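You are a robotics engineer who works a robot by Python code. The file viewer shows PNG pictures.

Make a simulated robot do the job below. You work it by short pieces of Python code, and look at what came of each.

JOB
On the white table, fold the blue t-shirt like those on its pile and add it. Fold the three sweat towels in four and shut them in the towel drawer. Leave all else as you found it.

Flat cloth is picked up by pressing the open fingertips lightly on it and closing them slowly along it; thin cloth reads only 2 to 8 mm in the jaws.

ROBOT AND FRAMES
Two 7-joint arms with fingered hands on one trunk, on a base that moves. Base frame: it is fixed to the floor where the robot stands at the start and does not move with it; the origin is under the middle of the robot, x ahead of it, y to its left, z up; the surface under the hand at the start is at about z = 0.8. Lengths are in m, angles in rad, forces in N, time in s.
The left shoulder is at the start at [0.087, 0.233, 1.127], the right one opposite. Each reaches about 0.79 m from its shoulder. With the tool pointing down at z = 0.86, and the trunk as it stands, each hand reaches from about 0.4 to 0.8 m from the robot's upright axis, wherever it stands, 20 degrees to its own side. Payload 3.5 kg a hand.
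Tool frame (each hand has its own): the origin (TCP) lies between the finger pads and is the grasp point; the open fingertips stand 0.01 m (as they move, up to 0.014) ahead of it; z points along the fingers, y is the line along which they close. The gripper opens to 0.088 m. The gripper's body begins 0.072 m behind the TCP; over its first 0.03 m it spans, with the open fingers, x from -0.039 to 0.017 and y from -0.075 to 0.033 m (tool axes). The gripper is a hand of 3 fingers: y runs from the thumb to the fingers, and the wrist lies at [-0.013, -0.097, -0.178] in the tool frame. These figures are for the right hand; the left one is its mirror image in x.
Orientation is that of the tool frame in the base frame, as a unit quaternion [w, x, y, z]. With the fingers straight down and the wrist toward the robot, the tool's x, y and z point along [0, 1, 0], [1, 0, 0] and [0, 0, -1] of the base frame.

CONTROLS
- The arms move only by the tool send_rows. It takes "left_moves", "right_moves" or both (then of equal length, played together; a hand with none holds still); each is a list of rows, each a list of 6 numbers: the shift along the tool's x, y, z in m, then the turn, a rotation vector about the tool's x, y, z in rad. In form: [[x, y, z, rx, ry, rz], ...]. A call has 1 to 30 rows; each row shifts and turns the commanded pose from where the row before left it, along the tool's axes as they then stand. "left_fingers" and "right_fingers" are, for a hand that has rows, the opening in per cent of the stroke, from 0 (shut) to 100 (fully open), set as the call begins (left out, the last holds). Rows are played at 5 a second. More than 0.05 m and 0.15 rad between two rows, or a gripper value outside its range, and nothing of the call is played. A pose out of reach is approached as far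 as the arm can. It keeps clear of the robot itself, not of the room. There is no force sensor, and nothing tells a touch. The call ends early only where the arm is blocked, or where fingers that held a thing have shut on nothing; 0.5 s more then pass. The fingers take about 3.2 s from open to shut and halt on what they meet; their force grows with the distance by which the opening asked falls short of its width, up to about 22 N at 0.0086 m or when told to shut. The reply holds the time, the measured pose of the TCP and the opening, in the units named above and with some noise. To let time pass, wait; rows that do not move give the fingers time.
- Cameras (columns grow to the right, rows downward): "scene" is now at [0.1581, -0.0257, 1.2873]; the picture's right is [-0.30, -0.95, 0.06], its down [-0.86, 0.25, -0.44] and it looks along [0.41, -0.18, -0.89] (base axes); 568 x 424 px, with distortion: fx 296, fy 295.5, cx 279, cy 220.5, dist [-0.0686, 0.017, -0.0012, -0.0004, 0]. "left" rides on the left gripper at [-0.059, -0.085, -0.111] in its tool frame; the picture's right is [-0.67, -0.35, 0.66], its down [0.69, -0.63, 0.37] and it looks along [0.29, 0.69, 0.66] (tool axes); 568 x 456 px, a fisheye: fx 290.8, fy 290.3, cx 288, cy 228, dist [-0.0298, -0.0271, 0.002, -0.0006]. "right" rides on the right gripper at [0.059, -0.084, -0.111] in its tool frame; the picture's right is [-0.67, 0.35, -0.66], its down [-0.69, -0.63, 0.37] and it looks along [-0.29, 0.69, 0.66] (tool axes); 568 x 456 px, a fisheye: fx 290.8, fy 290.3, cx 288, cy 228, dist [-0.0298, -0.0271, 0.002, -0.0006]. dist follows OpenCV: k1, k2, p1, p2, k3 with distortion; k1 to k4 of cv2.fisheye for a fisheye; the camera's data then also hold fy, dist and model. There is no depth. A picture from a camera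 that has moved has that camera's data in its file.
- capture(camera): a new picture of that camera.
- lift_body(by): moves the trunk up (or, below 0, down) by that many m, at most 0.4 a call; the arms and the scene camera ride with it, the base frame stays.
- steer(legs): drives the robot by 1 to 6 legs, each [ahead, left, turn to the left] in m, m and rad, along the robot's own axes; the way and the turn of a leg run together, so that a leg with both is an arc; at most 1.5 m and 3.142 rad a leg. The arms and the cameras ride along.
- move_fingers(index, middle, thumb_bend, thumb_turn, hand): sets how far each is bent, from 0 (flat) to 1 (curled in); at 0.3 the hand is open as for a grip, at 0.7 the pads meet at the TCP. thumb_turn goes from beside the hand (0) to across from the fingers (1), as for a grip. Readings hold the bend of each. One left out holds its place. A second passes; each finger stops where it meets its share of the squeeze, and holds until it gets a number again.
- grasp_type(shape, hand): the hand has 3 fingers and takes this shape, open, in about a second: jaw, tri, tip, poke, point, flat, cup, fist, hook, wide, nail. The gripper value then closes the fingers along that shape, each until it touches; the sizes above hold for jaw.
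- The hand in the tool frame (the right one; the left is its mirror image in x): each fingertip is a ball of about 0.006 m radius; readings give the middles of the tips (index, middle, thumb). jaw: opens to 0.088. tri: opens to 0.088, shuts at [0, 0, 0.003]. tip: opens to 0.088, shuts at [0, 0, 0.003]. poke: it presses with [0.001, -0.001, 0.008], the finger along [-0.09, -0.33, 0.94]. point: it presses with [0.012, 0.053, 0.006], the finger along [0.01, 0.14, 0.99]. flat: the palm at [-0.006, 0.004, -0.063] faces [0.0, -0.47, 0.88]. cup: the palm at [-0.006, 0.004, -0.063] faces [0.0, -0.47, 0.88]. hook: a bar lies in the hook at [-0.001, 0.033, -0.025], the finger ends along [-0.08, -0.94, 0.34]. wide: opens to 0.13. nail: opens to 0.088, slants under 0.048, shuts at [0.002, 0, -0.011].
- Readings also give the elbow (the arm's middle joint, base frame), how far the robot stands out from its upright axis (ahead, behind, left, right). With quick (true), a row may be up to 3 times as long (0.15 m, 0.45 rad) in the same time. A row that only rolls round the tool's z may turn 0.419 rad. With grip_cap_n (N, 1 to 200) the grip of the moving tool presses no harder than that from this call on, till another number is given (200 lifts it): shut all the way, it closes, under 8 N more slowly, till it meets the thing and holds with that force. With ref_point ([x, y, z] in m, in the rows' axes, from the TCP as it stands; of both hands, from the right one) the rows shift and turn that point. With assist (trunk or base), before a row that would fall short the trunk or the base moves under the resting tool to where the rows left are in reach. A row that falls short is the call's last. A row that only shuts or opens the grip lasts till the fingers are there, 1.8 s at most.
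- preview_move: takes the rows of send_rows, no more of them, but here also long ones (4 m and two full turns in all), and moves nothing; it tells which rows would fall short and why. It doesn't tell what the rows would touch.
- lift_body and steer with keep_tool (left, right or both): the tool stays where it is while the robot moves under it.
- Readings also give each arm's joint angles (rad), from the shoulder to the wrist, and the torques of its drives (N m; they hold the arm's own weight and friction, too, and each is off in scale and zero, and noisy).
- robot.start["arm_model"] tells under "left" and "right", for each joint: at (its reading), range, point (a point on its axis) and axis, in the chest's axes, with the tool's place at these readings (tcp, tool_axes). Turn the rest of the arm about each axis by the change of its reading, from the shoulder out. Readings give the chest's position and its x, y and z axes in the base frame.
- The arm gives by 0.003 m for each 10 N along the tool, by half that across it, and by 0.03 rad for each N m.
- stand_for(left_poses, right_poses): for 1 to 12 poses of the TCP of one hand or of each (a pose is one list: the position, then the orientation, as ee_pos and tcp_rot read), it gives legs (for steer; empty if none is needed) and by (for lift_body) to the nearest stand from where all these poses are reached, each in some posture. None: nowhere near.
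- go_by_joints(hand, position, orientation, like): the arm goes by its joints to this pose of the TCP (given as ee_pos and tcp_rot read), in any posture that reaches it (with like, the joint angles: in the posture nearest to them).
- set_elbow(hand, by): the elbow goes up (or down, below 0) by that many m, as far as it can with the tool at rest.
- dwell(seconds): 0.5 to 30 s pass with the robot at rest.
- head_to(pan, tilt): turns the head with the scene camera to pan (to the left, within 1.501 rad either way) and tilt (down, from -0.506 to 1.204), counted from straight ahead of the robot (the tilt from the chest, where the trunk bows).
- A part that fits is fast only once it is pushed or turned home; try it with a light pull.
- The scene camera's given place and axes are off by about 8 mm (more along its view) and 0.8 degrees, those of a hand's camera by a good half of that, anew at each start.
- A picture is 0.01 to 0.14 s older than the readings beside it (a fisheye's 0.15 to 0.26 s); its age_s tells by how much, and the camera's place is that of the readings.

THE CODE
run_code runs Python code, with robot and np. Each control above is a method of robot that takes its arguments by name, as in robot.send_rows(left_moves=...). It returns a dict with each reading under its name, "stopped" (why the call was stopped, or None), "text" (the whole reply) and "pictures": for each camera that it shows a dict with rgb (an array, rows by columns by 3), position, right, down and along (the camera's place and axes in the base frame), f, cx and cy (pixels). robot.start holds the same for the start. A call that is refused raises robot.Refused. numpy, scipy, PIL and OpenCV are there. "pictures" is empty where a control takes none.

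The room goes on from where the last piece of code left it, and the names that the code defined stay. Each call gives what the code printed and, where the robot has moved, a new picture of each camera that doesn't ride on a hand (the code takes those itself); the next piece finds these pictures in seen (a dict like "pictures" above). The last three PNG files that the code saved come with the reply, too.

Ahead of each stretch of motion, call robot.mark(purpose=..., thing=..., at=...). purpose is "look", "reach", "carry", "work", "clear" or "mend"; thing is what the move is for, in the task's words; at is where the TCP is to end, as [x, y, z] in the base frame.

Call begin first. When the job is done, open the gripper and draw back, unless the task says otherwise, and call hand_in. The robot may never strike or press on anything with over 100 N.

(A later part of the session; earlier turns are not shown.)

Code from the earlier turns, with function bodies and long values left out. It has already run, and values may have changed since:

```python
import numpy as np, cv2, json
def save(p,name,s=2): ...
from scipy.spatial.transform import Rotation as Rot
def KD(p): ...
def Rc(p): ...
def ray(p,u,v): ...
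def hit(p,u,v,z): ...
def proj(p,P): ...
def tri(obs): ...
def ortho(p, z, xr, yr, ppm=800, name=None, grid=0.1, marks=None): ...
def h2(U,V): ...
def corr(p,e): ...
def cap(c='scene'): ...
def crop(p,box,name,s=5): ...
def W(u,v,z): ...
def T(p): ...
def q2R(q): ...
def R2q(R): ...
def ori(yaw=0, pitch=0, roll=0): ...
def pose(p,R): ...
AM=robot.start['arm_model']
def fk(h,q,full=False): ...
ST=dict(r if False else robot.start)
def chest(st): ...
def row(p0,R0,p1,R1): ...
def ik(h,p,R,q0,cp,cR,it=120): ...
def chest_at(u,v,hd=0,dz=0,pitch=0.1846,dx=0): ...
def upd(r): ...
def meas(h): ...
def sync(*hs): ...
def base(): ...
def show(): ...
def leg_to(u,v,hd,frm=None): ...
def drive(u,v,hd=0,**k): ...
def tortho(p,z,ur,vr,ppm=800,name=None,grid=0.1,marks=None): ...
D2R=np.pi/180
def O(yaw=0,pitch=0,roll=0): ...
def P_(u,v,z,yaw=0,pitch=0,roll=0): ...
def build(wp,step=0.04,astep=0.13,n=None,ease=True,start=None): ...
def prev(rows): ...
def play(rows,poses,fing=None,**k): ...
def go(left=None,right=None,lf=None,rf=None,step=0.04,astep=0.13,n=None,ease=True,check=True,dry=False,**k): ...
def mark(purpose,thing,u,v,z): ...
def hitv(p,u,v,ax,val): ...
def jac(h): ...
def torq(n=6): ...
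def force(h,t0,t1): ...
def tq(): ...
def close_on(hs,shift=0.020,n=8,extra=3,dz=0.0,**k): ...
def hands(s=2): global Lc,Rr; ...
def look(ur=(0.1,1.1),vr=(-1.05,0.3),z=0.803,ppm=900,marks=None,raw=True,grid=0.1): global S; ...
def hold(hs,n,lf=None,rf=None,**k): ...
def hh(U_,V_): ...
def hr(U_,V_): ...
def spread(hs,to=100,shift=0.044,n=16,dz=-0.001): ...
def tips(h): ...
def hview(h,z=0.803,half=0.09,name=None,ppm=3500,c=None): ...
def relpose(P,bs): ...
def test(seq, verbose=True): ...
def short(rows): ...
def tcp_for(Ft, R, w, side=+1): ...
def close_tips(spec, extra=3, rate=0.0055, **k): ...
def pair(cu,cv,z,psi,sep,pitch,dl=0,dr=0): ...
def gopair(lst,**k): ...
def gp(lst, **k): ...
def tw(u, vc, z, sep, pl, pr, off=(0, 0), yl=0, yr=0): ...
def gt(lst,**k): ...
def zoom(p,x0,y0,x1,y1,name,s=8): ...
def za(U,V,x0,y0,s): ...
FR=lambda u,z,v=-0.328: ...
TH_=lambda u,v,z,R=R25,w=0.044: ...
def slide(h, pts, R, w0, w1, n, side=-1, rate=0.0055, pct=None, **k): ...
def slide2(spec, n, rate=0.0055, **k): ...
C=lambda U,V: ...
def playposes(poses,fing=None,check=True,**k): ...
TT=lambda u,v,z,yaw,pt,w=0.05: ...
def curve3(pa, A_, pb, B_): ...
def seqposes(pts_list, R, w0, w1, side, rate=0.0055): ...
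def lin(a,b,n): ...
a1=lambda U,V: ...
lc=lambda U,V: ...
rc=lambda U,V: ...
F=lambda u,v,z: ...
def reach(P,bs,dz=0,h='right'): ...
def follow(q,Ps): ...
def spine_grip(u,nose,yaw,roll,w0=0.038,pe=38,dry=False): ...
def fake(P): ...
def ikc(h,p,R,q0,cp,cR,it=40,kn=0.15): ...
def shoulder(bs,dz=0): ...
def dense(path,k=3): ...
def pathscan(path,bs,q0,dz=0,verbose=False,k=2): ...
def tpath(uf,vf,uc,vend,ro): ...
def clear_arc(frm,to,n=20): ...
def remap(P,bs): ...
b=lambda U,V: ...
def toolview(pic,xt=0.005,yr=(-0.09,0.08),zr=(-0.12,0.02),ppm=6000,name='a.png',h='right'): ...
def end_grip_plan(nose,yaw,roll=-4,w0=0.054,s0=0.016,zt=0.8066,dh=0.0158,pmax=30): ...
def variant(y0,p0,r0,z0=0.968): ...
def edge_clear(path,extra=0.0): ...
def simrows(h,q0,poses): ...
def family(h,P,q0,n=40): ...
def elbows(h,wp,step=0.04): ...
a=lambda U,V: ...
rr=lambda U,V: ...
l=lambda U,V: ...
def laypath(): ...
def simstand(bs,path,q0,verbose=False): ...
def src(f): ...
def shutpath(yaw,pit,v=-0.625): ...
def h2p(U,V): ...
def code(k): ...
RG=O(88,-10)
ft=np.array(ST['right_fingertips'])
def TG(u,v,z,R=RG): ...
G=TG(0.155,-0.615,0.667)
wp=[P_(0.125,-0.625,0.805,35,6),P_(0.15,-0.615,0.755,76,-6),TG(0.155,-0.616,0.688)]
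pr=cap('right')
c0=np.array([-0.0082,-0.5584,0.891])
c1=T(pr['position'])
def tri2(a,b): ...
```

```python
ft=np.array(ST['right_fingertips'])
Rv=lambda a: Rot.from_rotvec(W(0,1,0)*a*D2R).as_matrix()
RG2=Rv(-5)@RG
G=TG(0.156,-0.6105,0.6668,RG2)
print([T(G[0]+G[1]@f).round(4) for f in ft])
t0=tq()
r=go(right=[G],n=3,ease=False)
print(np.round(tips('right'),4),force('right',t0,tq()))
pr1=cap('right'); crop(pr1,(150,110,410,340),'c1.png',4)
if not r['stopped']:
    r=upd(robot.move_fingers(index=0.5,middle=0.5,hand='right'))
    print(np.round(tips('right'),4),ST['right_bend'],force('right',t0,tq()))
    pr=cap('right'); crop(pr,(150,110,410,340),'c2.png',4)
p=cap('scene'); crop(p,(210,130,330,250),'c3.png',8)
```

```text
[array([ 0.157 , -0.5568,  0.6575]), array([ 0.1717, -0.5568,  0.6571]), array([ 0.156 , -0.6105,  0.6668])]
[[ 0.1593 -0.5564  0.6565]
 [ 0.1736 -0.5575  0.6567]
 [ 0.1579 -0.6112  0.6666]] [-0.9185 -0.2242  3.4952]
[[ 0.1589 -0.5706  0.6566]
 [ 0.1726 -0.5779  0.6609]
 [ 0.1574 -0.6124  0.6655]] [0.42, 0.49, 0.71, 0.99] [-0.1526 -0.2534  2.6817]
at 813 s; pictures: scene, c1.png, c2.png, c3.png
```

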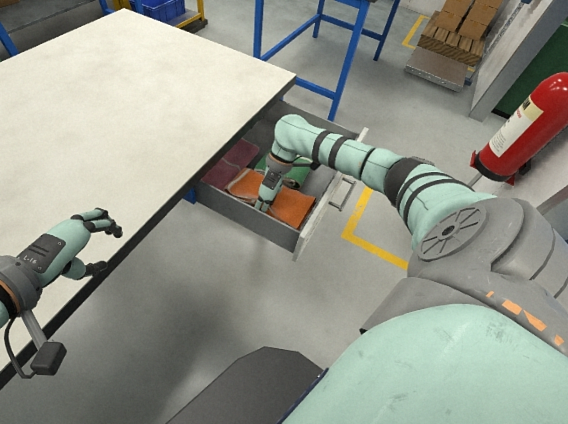

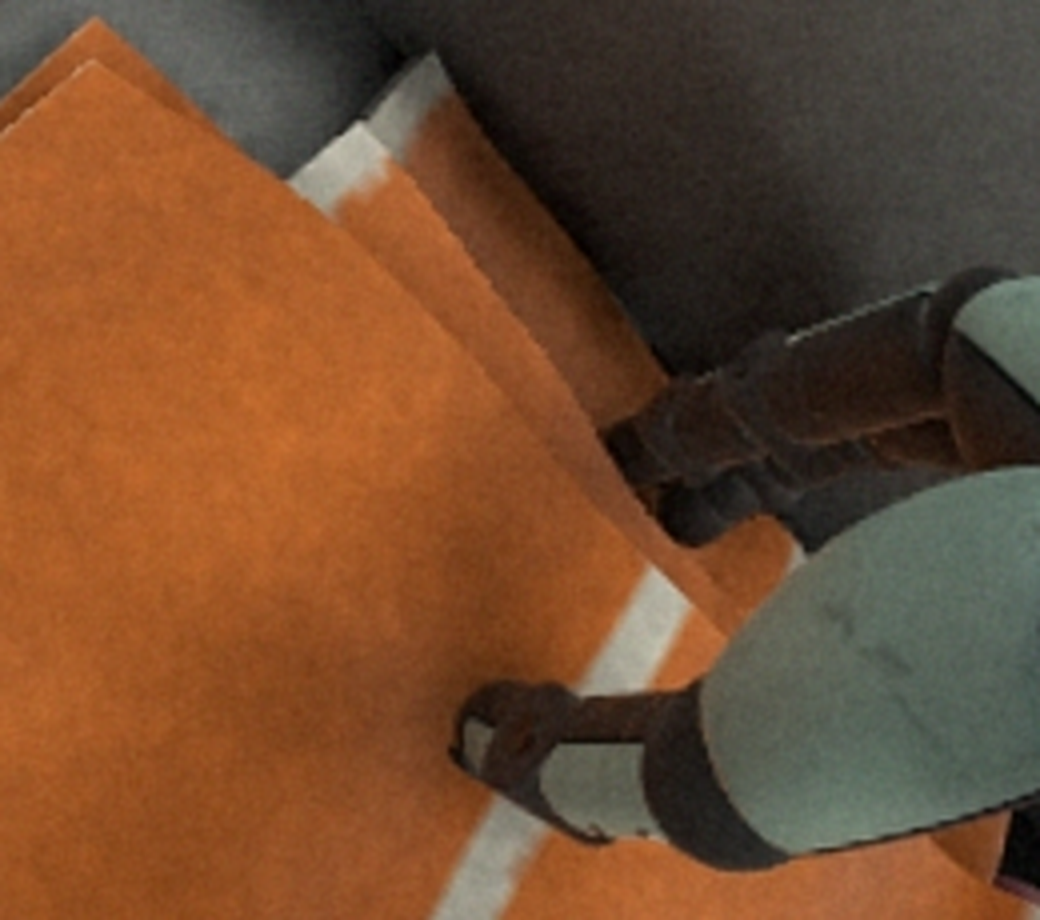

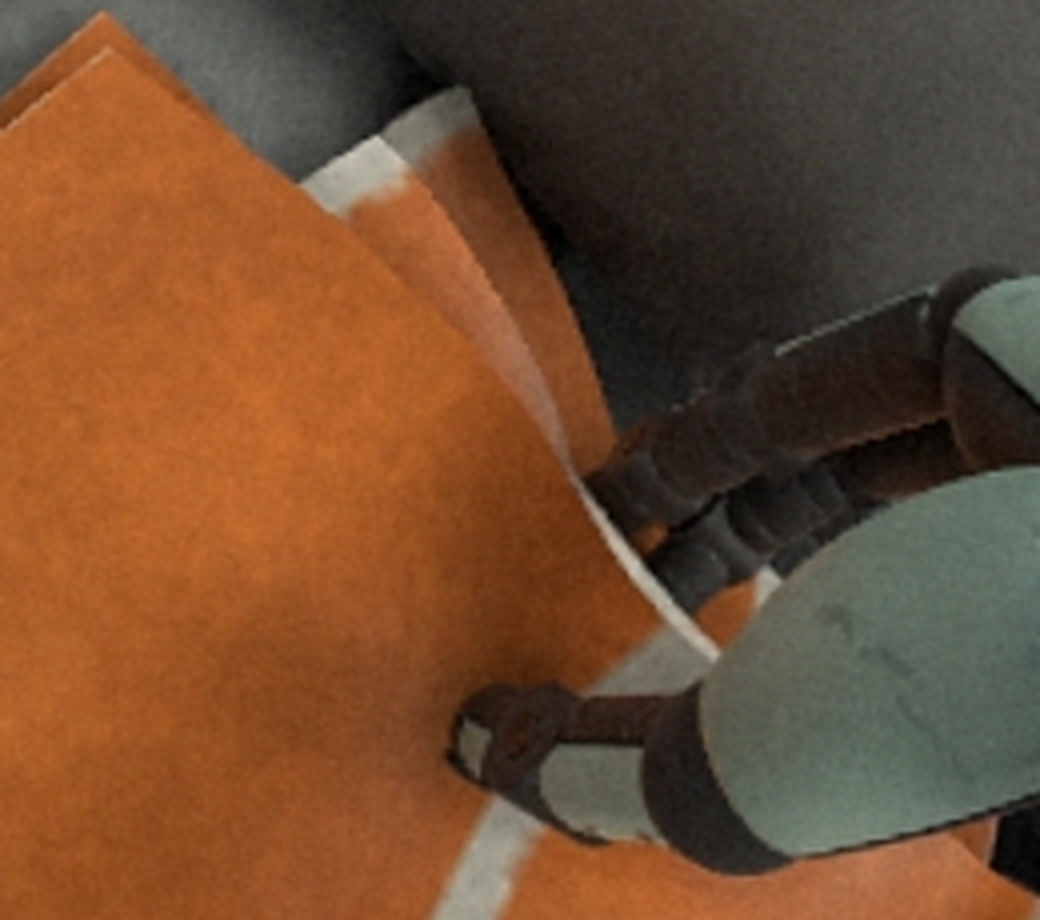

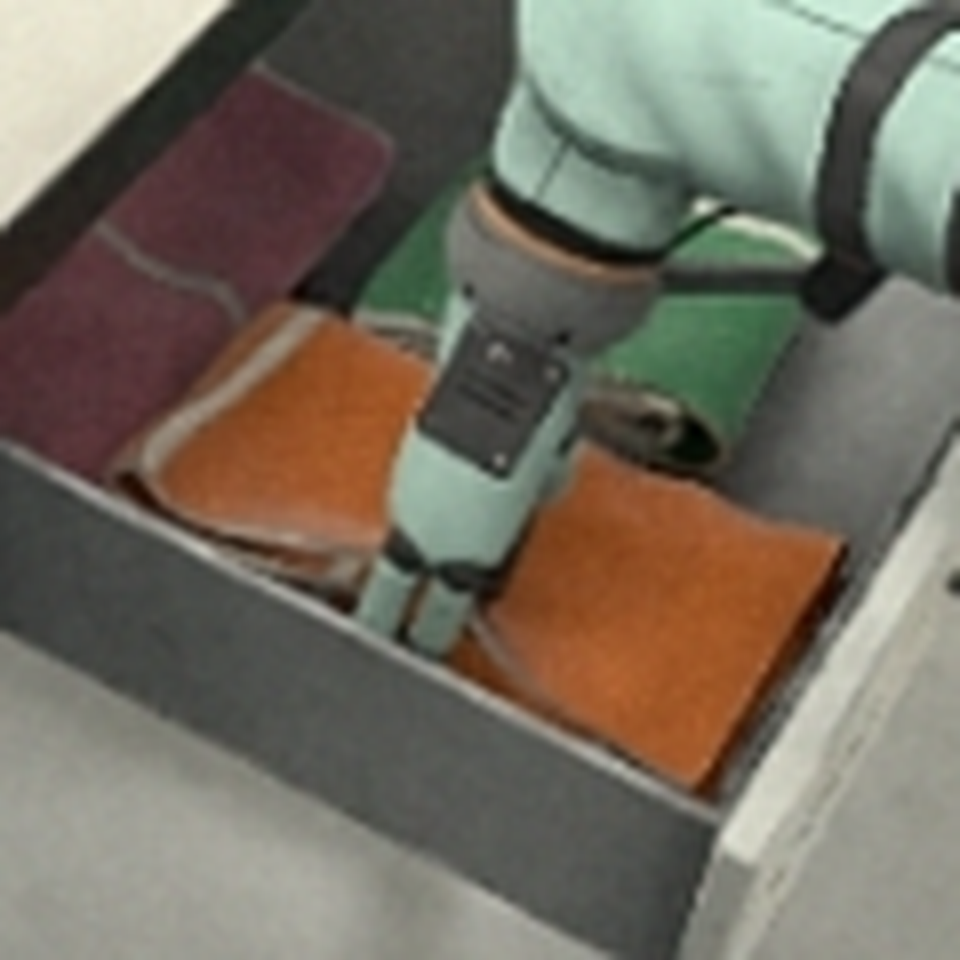

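```python
save(pr,'r.png'); crop(pr,(230,170,350,290),'c1.png',8)
crop(p,(222,178,282,228),'c3.png',16)
```

```text
at 813 s; pictures: r.png, c1.png, c3.png
```

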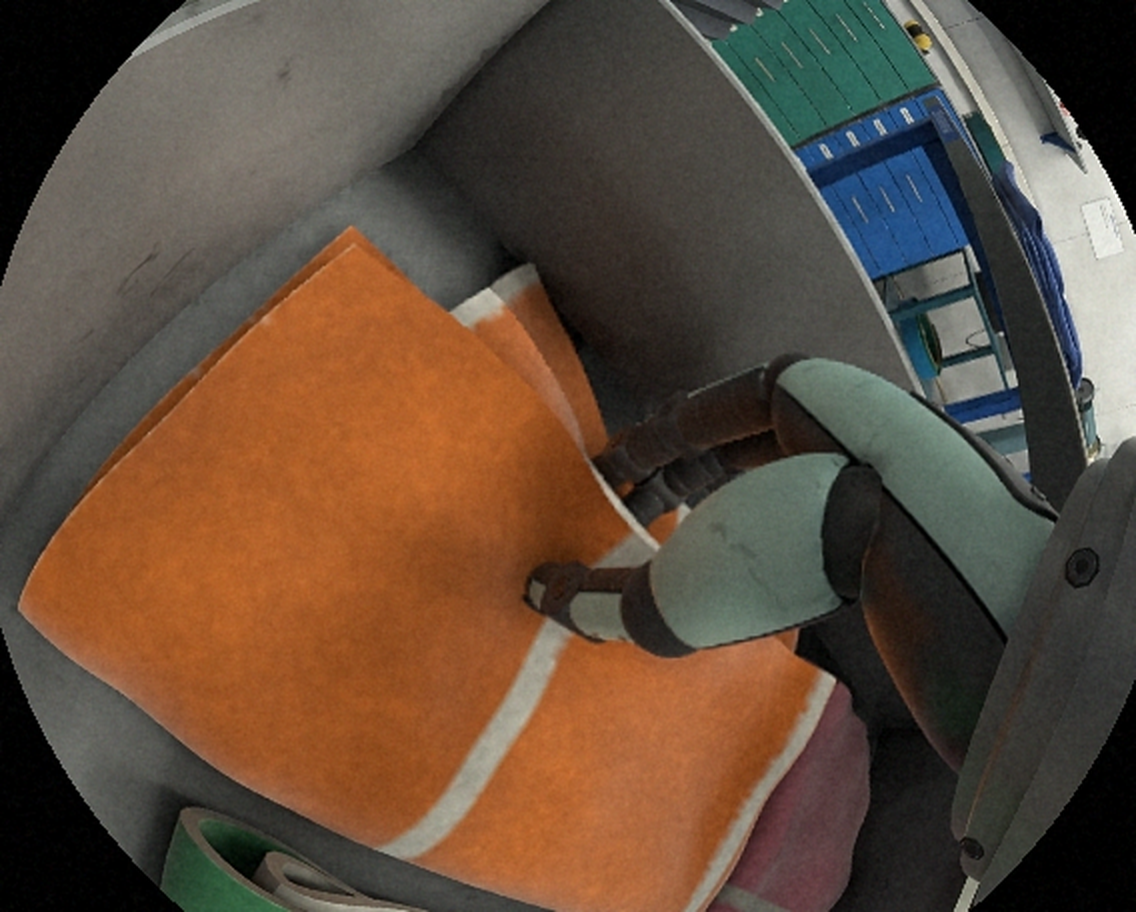

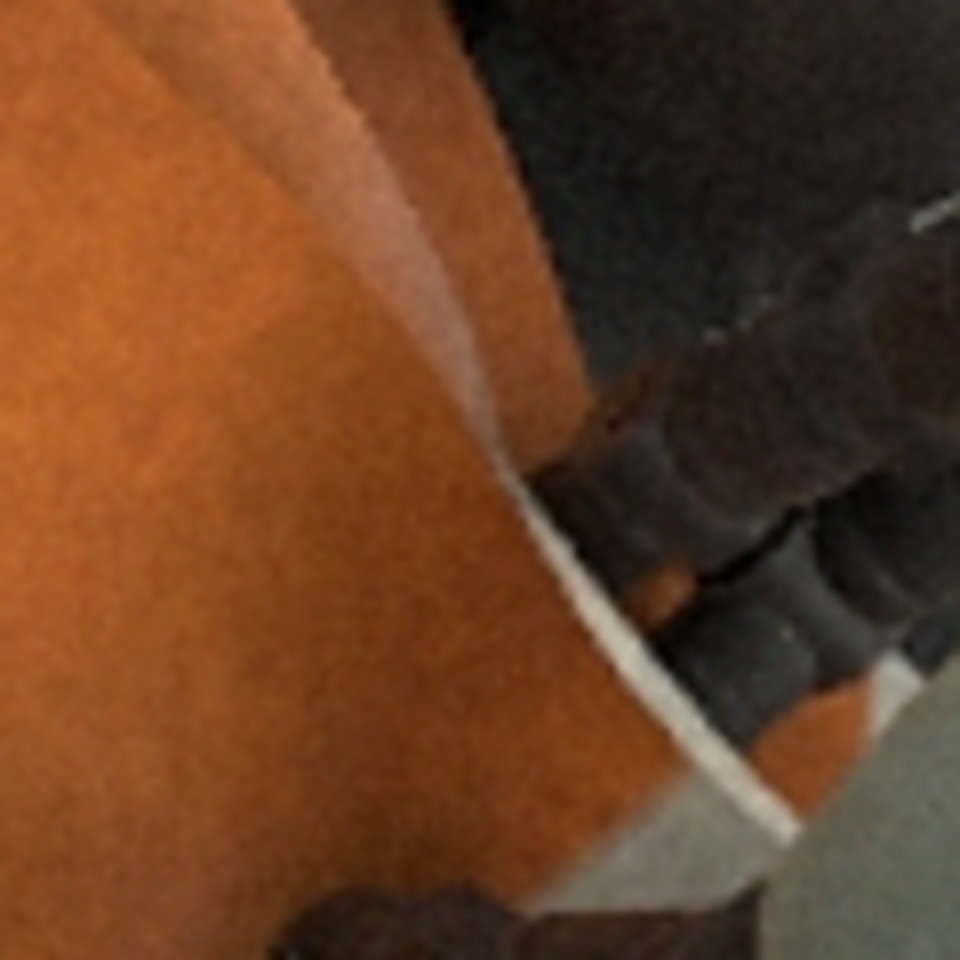

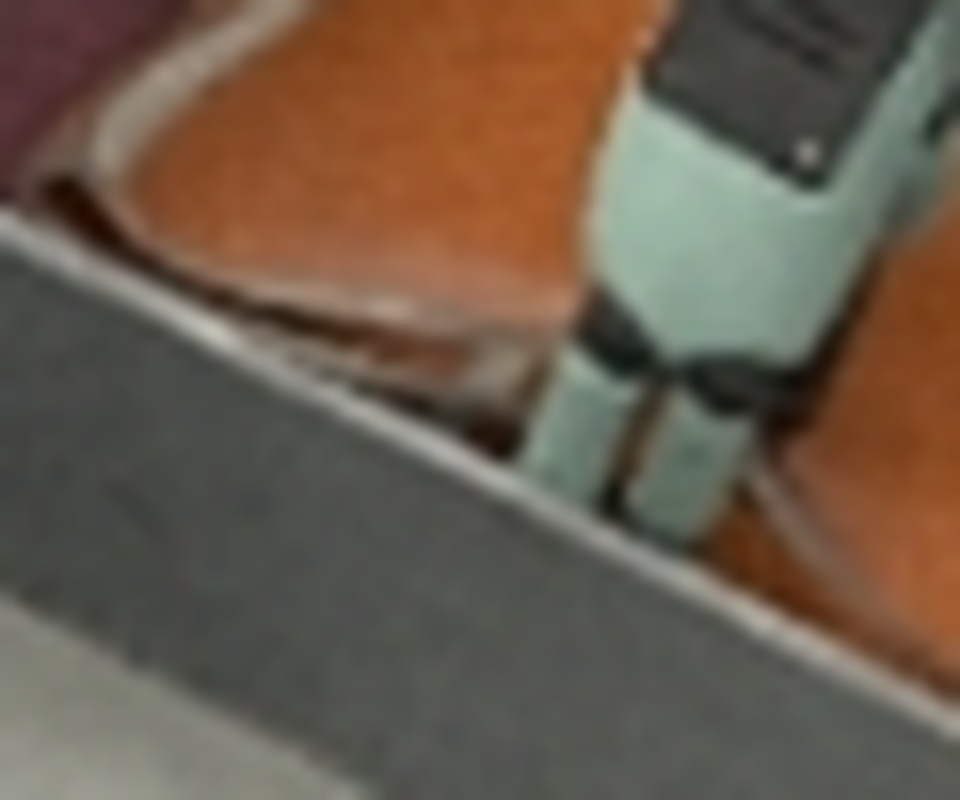

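```python
RG3=Rv(-5)@O(88,-4.5)
G3=TG(0.156,-0.6105,0.6668,RG3)
r=go(right=[G3],n=2,ease=False)
print(np.round(tips('right'),4),ST['right_bend'],force('right',t0,tq()))
pr=cap('right'); crop(pr,(150,110,410,340),'c2.png',4)
p=cap('scene'); crop(p,(222,178,282,228),'c3.png',16)
```

```text
[[ 0.1587 -0.5768  0.6631]
 [ 0.1723 -0.5774  0.6644]
 [ 0.1575 -0.6124  0.6657]] [0.49, 0.49, 0.71, 1.0] [-0.2858 -0.6325  2.3216]
at 814 s; pictures: scene, c2.png, c3.png
```

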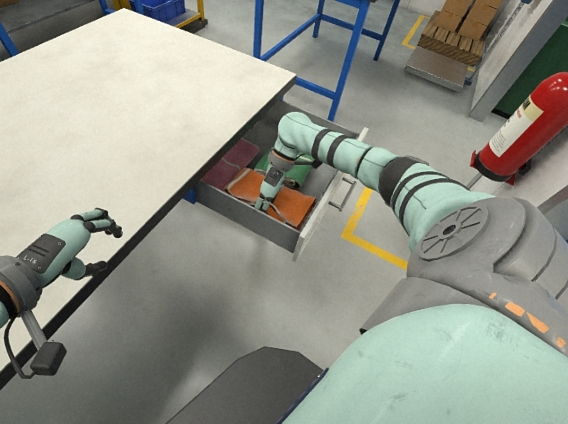

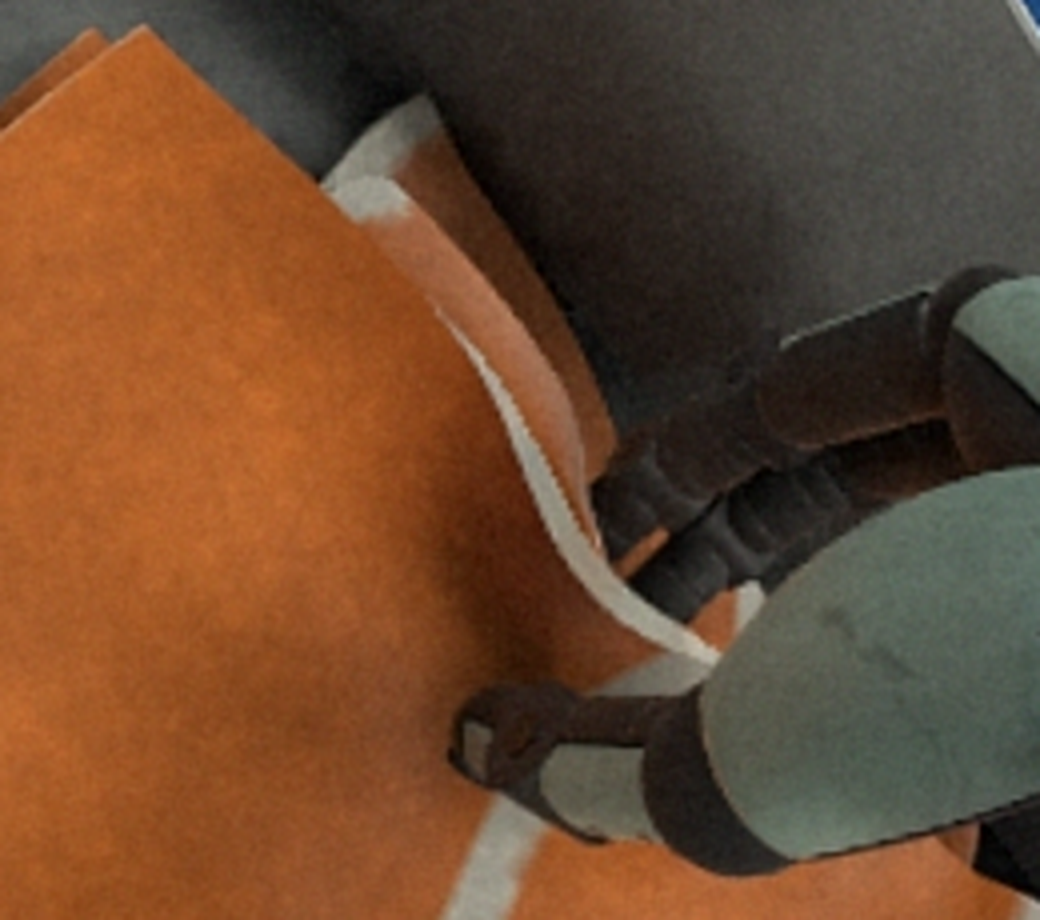

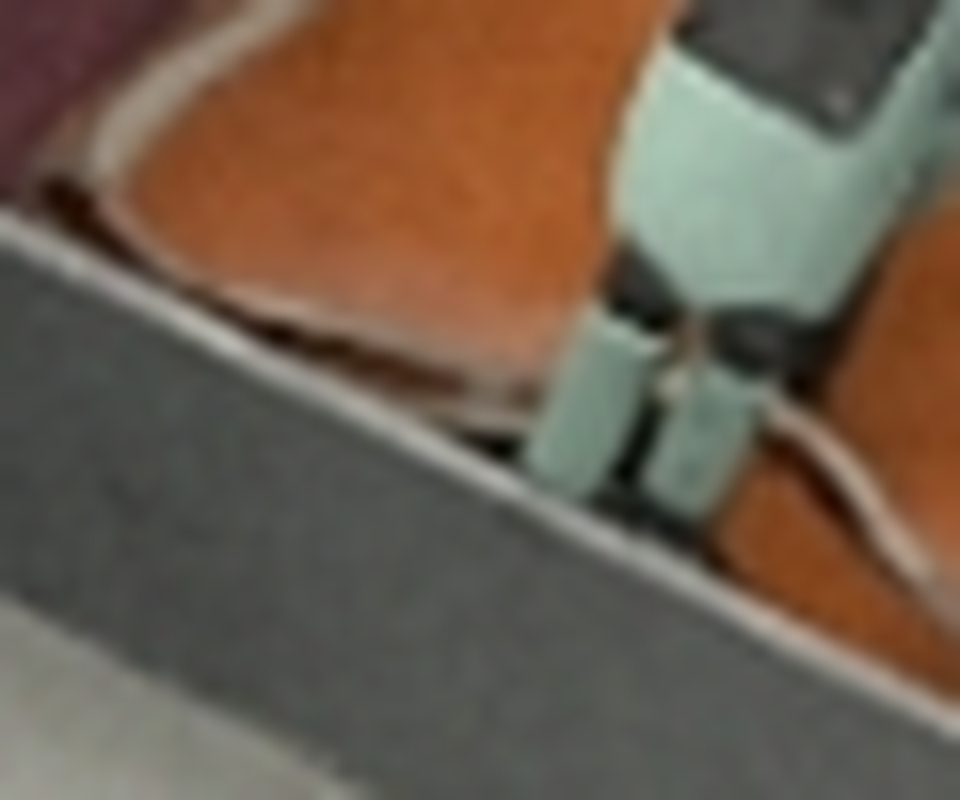

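```python
r=upd(robot.move_fingers(index=0.3,middle=0.3,hand='right'))
print(np.round(tips('right'),4),ST['right_bend'],force('right',t0,tq()))
pr=cap('right'); crop(pr,(150,110,410,340),'c2.png',4)
p=cap('scene'); crop(p,(222,178,292,238),'c3.png',14)
```

```text
[[ 0.1601 -0.5673  0.6616]
 [ 0.1736 -0.5565  0.6628]
 [ 0.1594 -0.613   0.6659]] [0.39, 0.3, 0.71, 1.0] [-0.6152 -0.5117  2.3382]
at 815 s; pictures: scene, c2.png, c3.png
```

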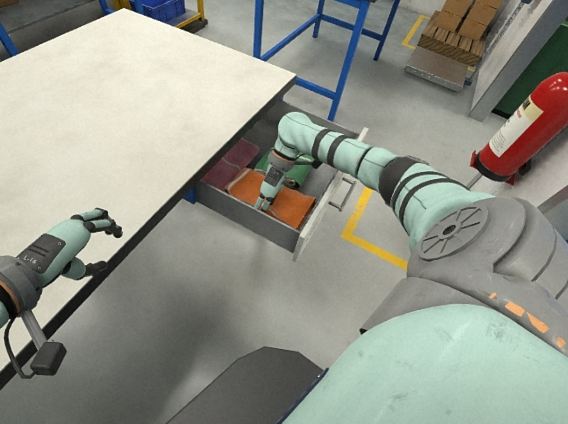

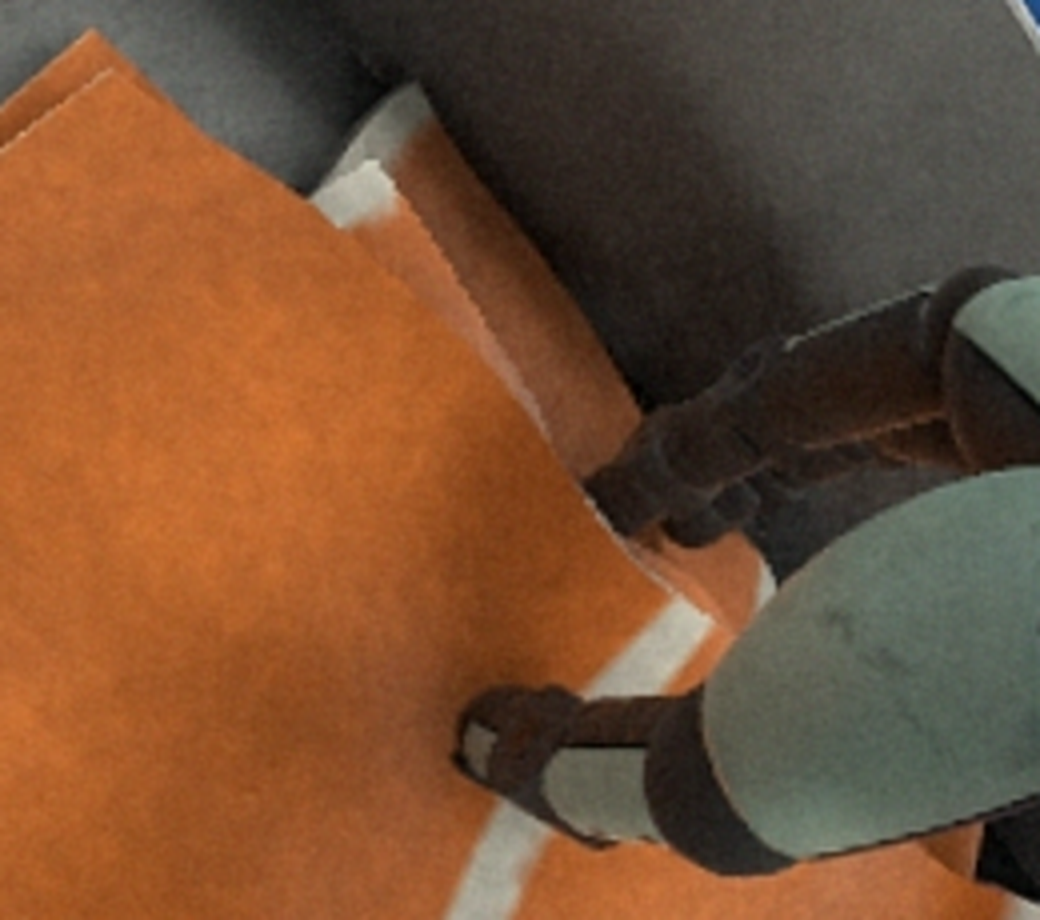

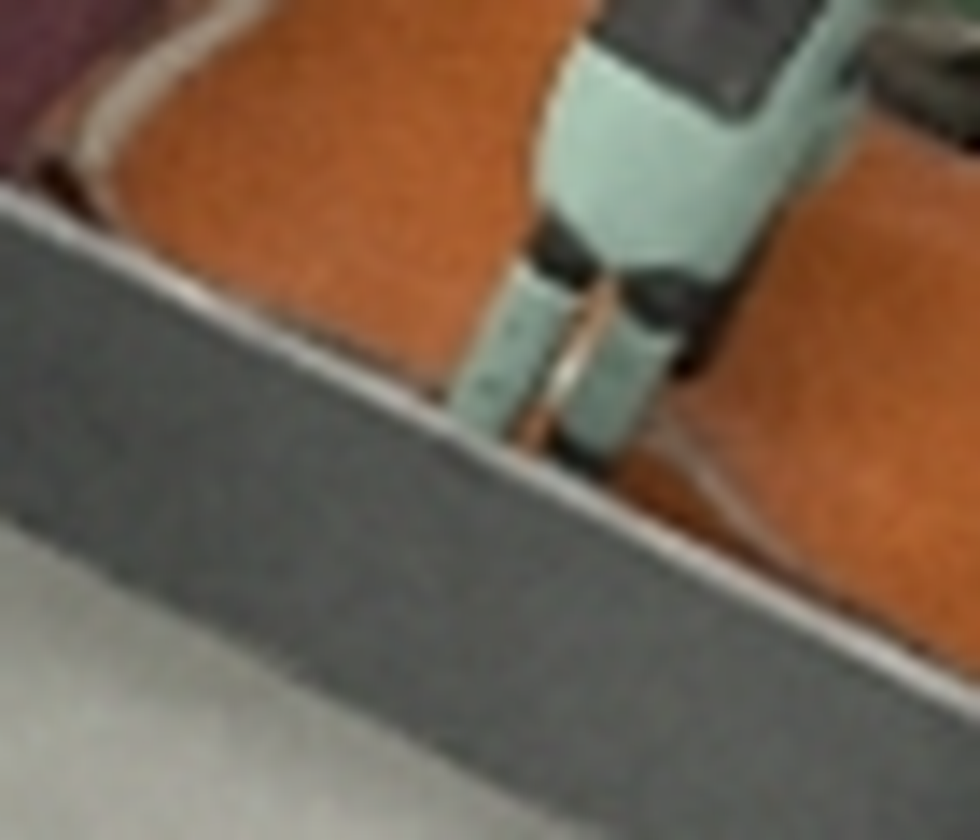

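```python
tortho(pr,0.652,(0.03,0.26),(-0.66,-0.50),4400,'o1.png',0.02)
tortho(pr1,0.652,(0.03,0.26),(-0.66,-0.50),4400,'o2.png',0.02)
print(T(pr['position']),T(pr1['position']))
r=upd(robot.dwell(seconds=0.5)) if False else None
print(ST['text'][:1500])
```

```text
[ 0.0895 -0.6802  0.7785] [ 0.089  -0.6685  0.7843]
time: 0.0
left_ee_pos: [0.5433, 0.0383, 1.1047]
left_tcp_rot: [-0.001, 0.707, 0.707, -0.001]
left_gripper_width: 0.0877
left_shape: jaw
left_bend: [0.3, 0.3, 0.3, 0.97]
left_fingertips: [[-0.0049, 0.0494, 0.0027], [0.0087, 0.0499, 0.0031], [0.0007, -0.0507, 0.0011]]
left_joint angles: [1.761, 0.716, -0.894, 1.709, 1.901, -2.241, 2.026]
left_joint torques: [15.3, 4.26, 5.6, 0.6, -0.37, -0.19, 0.09]
left_elbow: [0.376, 0.309, 1.174]
right_ee_pos: [0.3956, -0.2858, 0.8942]
right_tcp_rot: [0.0, 0.706, 0.708, 0.0]
right_gripper_width: 0.0876
right_shape: jaw
right_bend: [0.3, 0.3, 0.3, 0.97]
right_fingertips: [[0.0043, 0.0493, 0.0024], [-0.0088, 0.0501, 0.0025], [0.0001, -0.0497, 0.0012]]
right_joint angles: [0.278, 1.321, -0.141, 2.517, 1.332, -1.684, 1.548]
right_joint torques: [5.56, 7.93, 4.5, 1.02, -0.37, 0.02, -0.03]
right_elbow: [0.128, -0.527, 1.031]
trunk travel left (down, up): [-0.193, 0.262]
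robot x, y, heading: [-0.0009, 0.003, 0.002]
stands out: [0.61, 0.23, 0.37, 0.6]
chest position: [0.028, -0.0012, 1.1139]
chest axes: [[0.983, 0.0002, -0.1836], [0.0, 1.0, 0.0011], [0.1836, -0.0011, 0.983]]
head pan, tilt: [-0.311, 0.935]
at 815 s; pictures: o1.png, o2.png
```

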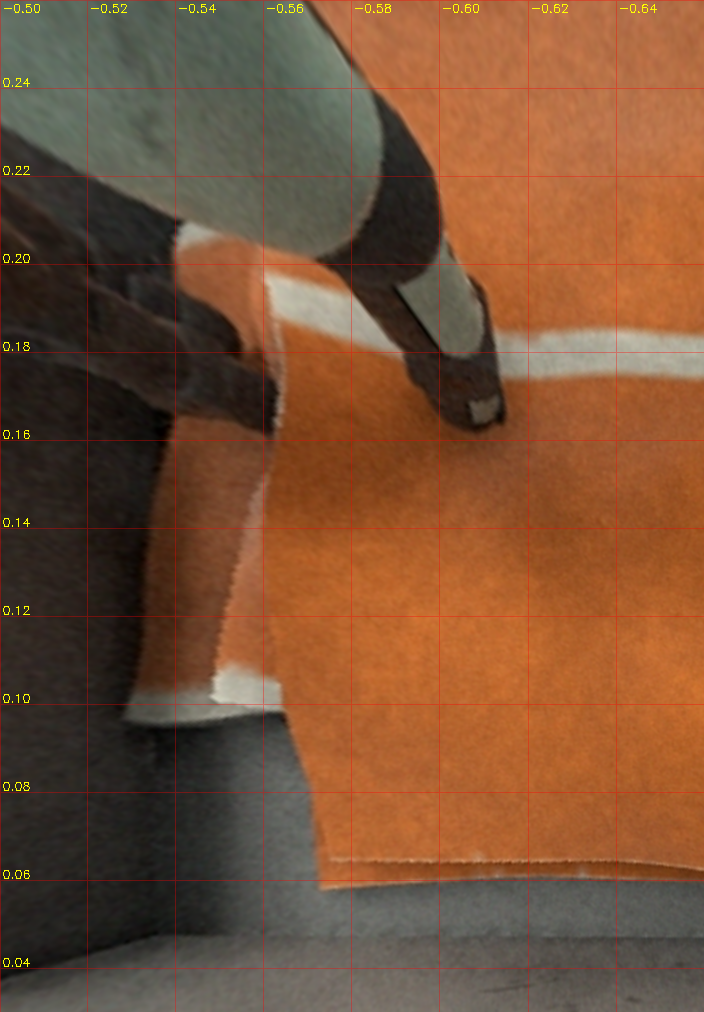

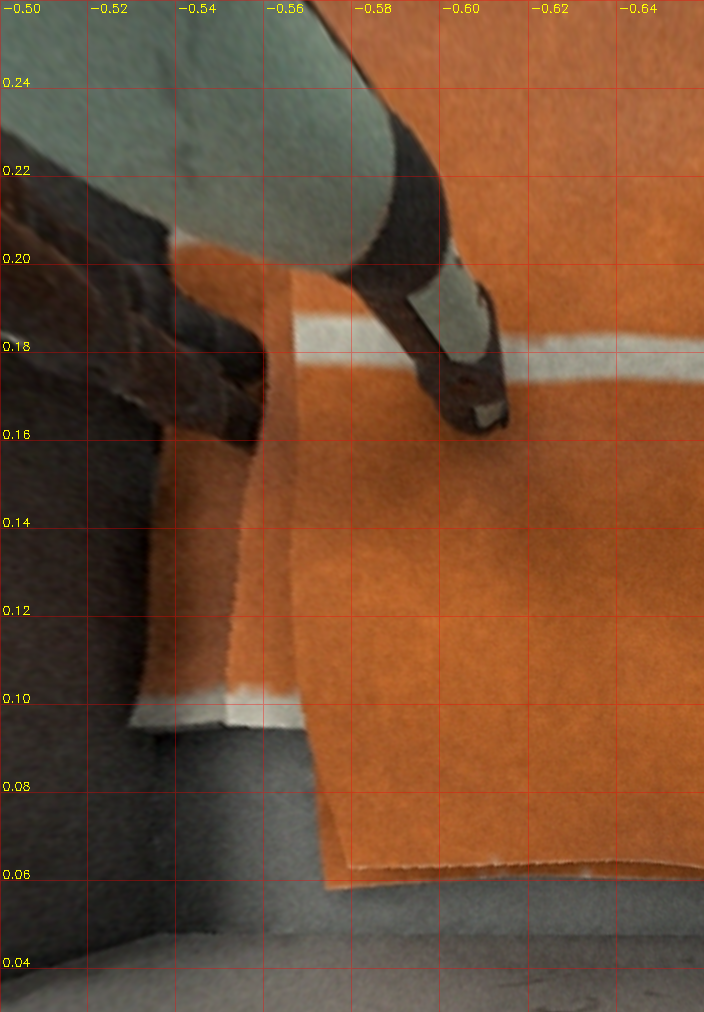

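```python
RG4=Rv(-3)@O(88,-2)
G4=TG(0.156,-0.6105,0.6668,RG4)
r=go(right=[G4],n=1,ease=False)
print(np.round(tips('right'),4),ST['right_bend'])
r=upd(robot.move_fingers(index=0.58,middle=0.58,hand='right'))
print(np.round(tips('right'),4),ST['right_bend'],force('right',t0,tq()))
pr=cap('right'); crop(pr,(150,110,410,340),'c2.png',4)
tortho(pr,0.652,(0.03,0.26),(-0.66,-0.50),4400,'o1.png',0.02)
p=cap('scene'); crop(p,(222,178,292,238),'c3.png',14)
```

```text
[[ 0.1595 -0.5605  0.6623]
 [ 0.1735 -0.5565  0.6647]
 [ 0.1586 -0.6124  0.6666]] [0.34, 0.3, 0.71, 0.99]
[[ 0.158  -0.5837  0.6632]
 [ 0.1722 -0.5847  0.6662]
 [ 0.1588 -0.6123  0.6666]] [0.54, 0.56, 0.7, 0.99] [-0.4266 -0.5142  2.587 ]
at 817 s; pictures: scene, c2.png, o1.png, c3.png
```

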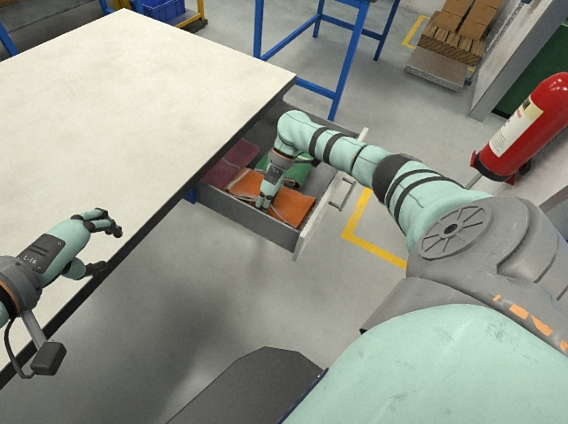

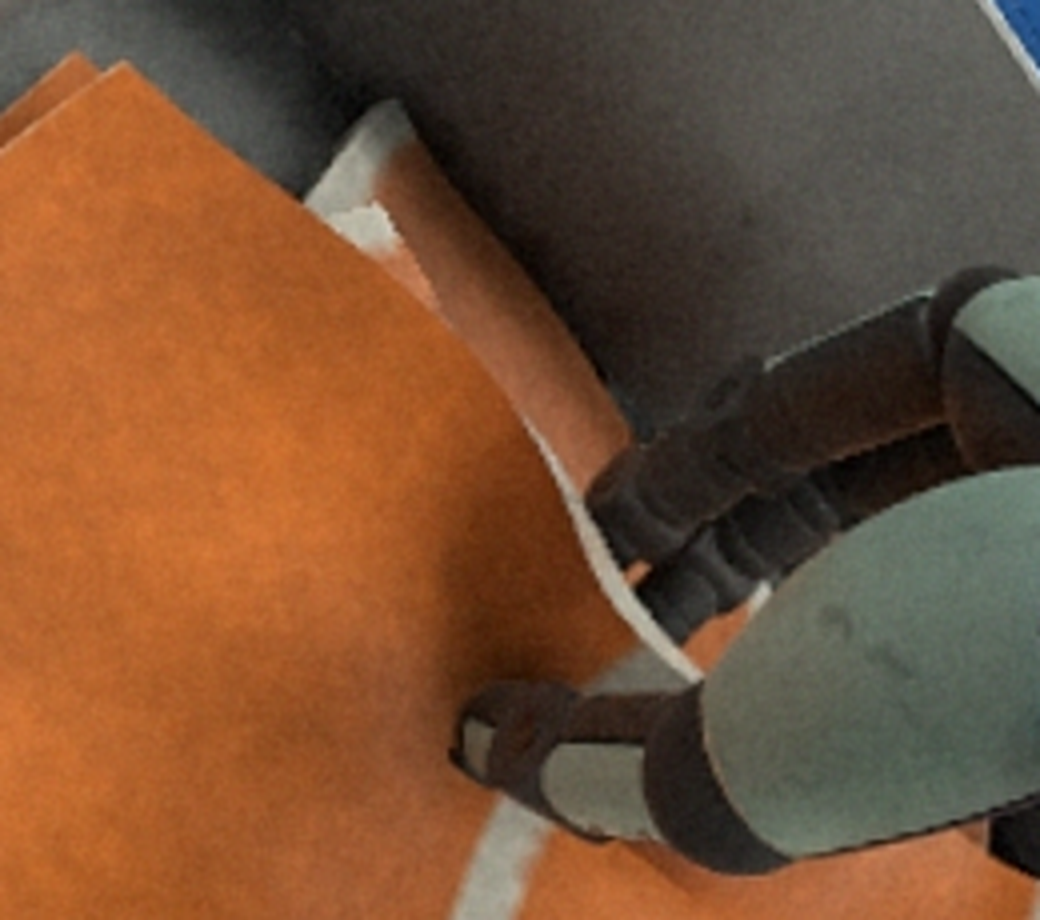

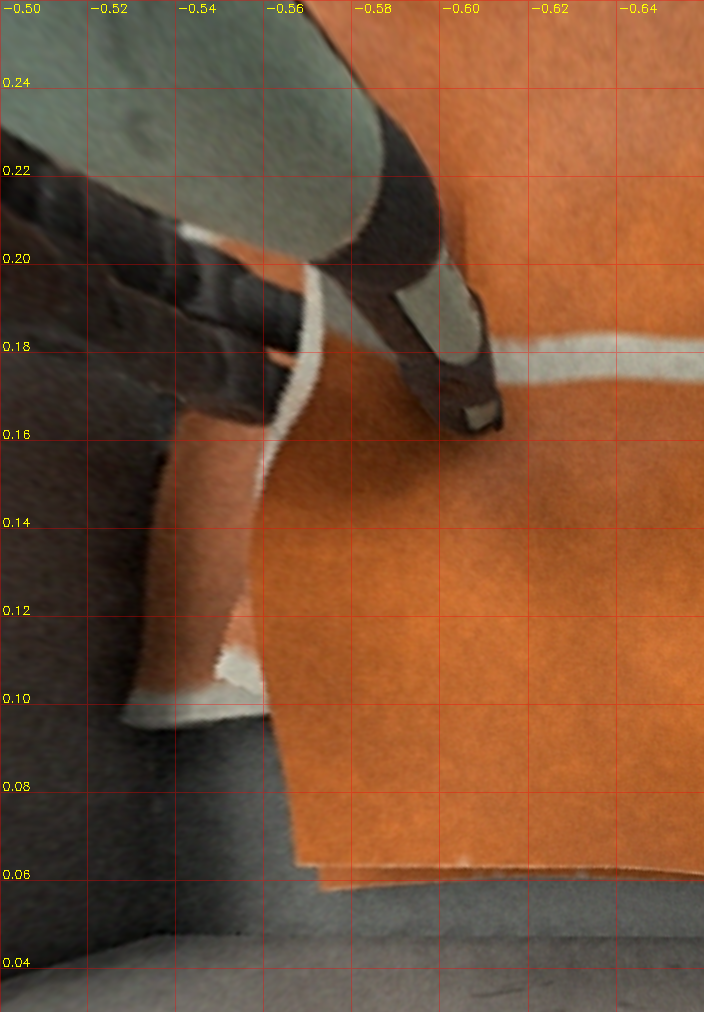

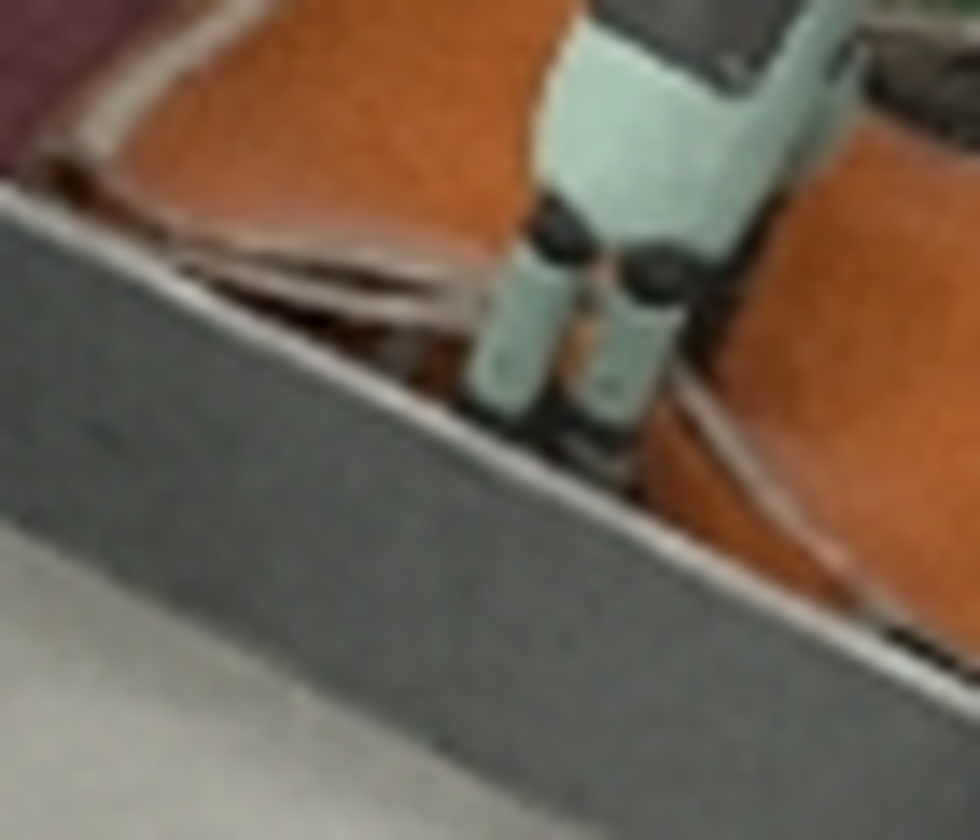

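```python
RG5=Rv(-3)@O(88,2)
G5=TG(0.156,-0.609,0.6735,RG5)
r=go(right=[G5],n=2,ease=False)
print(np.round(tips('right'),4),ST['right_bend'])
pr=cap('right'); crop(pr,(150,110,410,340),'c1.png',4)
p=cap('scene'); crop(p,(222,178,292,238),'c3.png',14)
```

```text
[[ 0.1579 -0.5826  0.6724]
 [ 0.1724 -0.5832  0.6742]
 [ 0.1579 -0.6121  0.6714]] [0.56, 0.57, 0.69, 0.99]
at 818 s; pictures: scene, c1.png, c3.png
```

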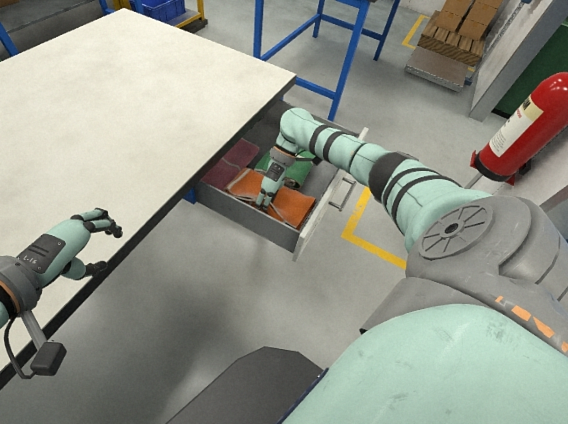

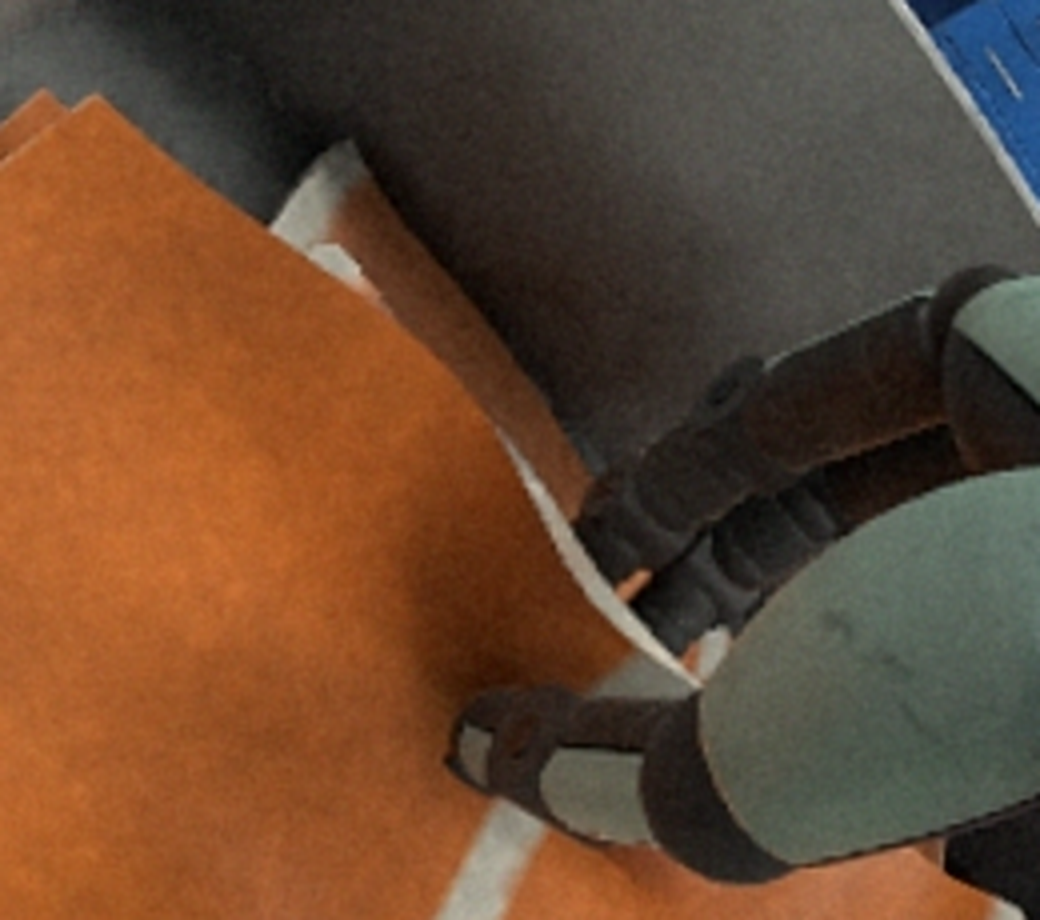

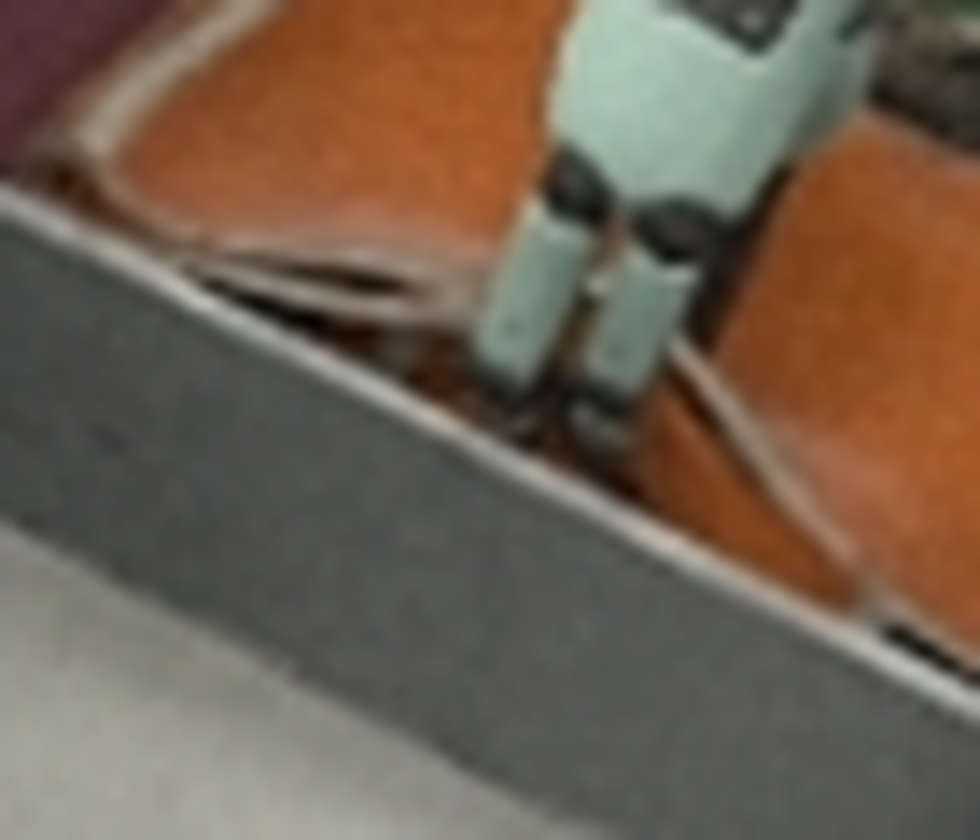

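```python
r=upd(robot.move_fingers(index=0.82,middle=0.82,hand='right'))
print(np.round(tips('right'),4),ST['right_bend'],ST['right_fingertips'])
pr=cap('right'); crop(pr,(150,110,410,340),'c1.png',4)
f_=np.array(ST['right_fingertips'])
if min(f_[0][1],f_[1][1])-f_[2][1]>0.0135:
    r=go(right=[TG(0.156,-0.613,0.688,RG5),TG(0.156,-0.613,0.705,RG5)],n=4,ease=False)
print(np.round(tips('right'),4),ST['right_bend'],ST['right_fingertips'])
pr=cap('right'); save(pr,'r.png')
p=cap('scene'); crop(p,(210,140,330,250),'c3.png',8)
```

```text
[[ 0.1571 -0.6004  0.6755]
 [ 0.17   -0.6024  0.6805]
 [ 0.1572 -0.6173  0.67  ]] [0.72, 0.74, 0.69, 0.99] [[0.0053, 0.0037, -0.0005], [-0.0079, 0.0023, -0.0049], [0.0049, -0.0134, 0.0043]]
[[ 0.1553 -0.6085  0.7103]
 [ 0.1692 -0.6173  0.7227]
 [ 0.1559 -0.6251  0.7012]] [0.75, 0.81, 0.7, 0.98] [[0.0062, -0.0006, -0.0043], [-0.0086, -0.0085, -0.0162], [0.0055, -0.0175, 0.0043]]
at 821 s; pictures: scene, c1.png, r.png, c3.png
```

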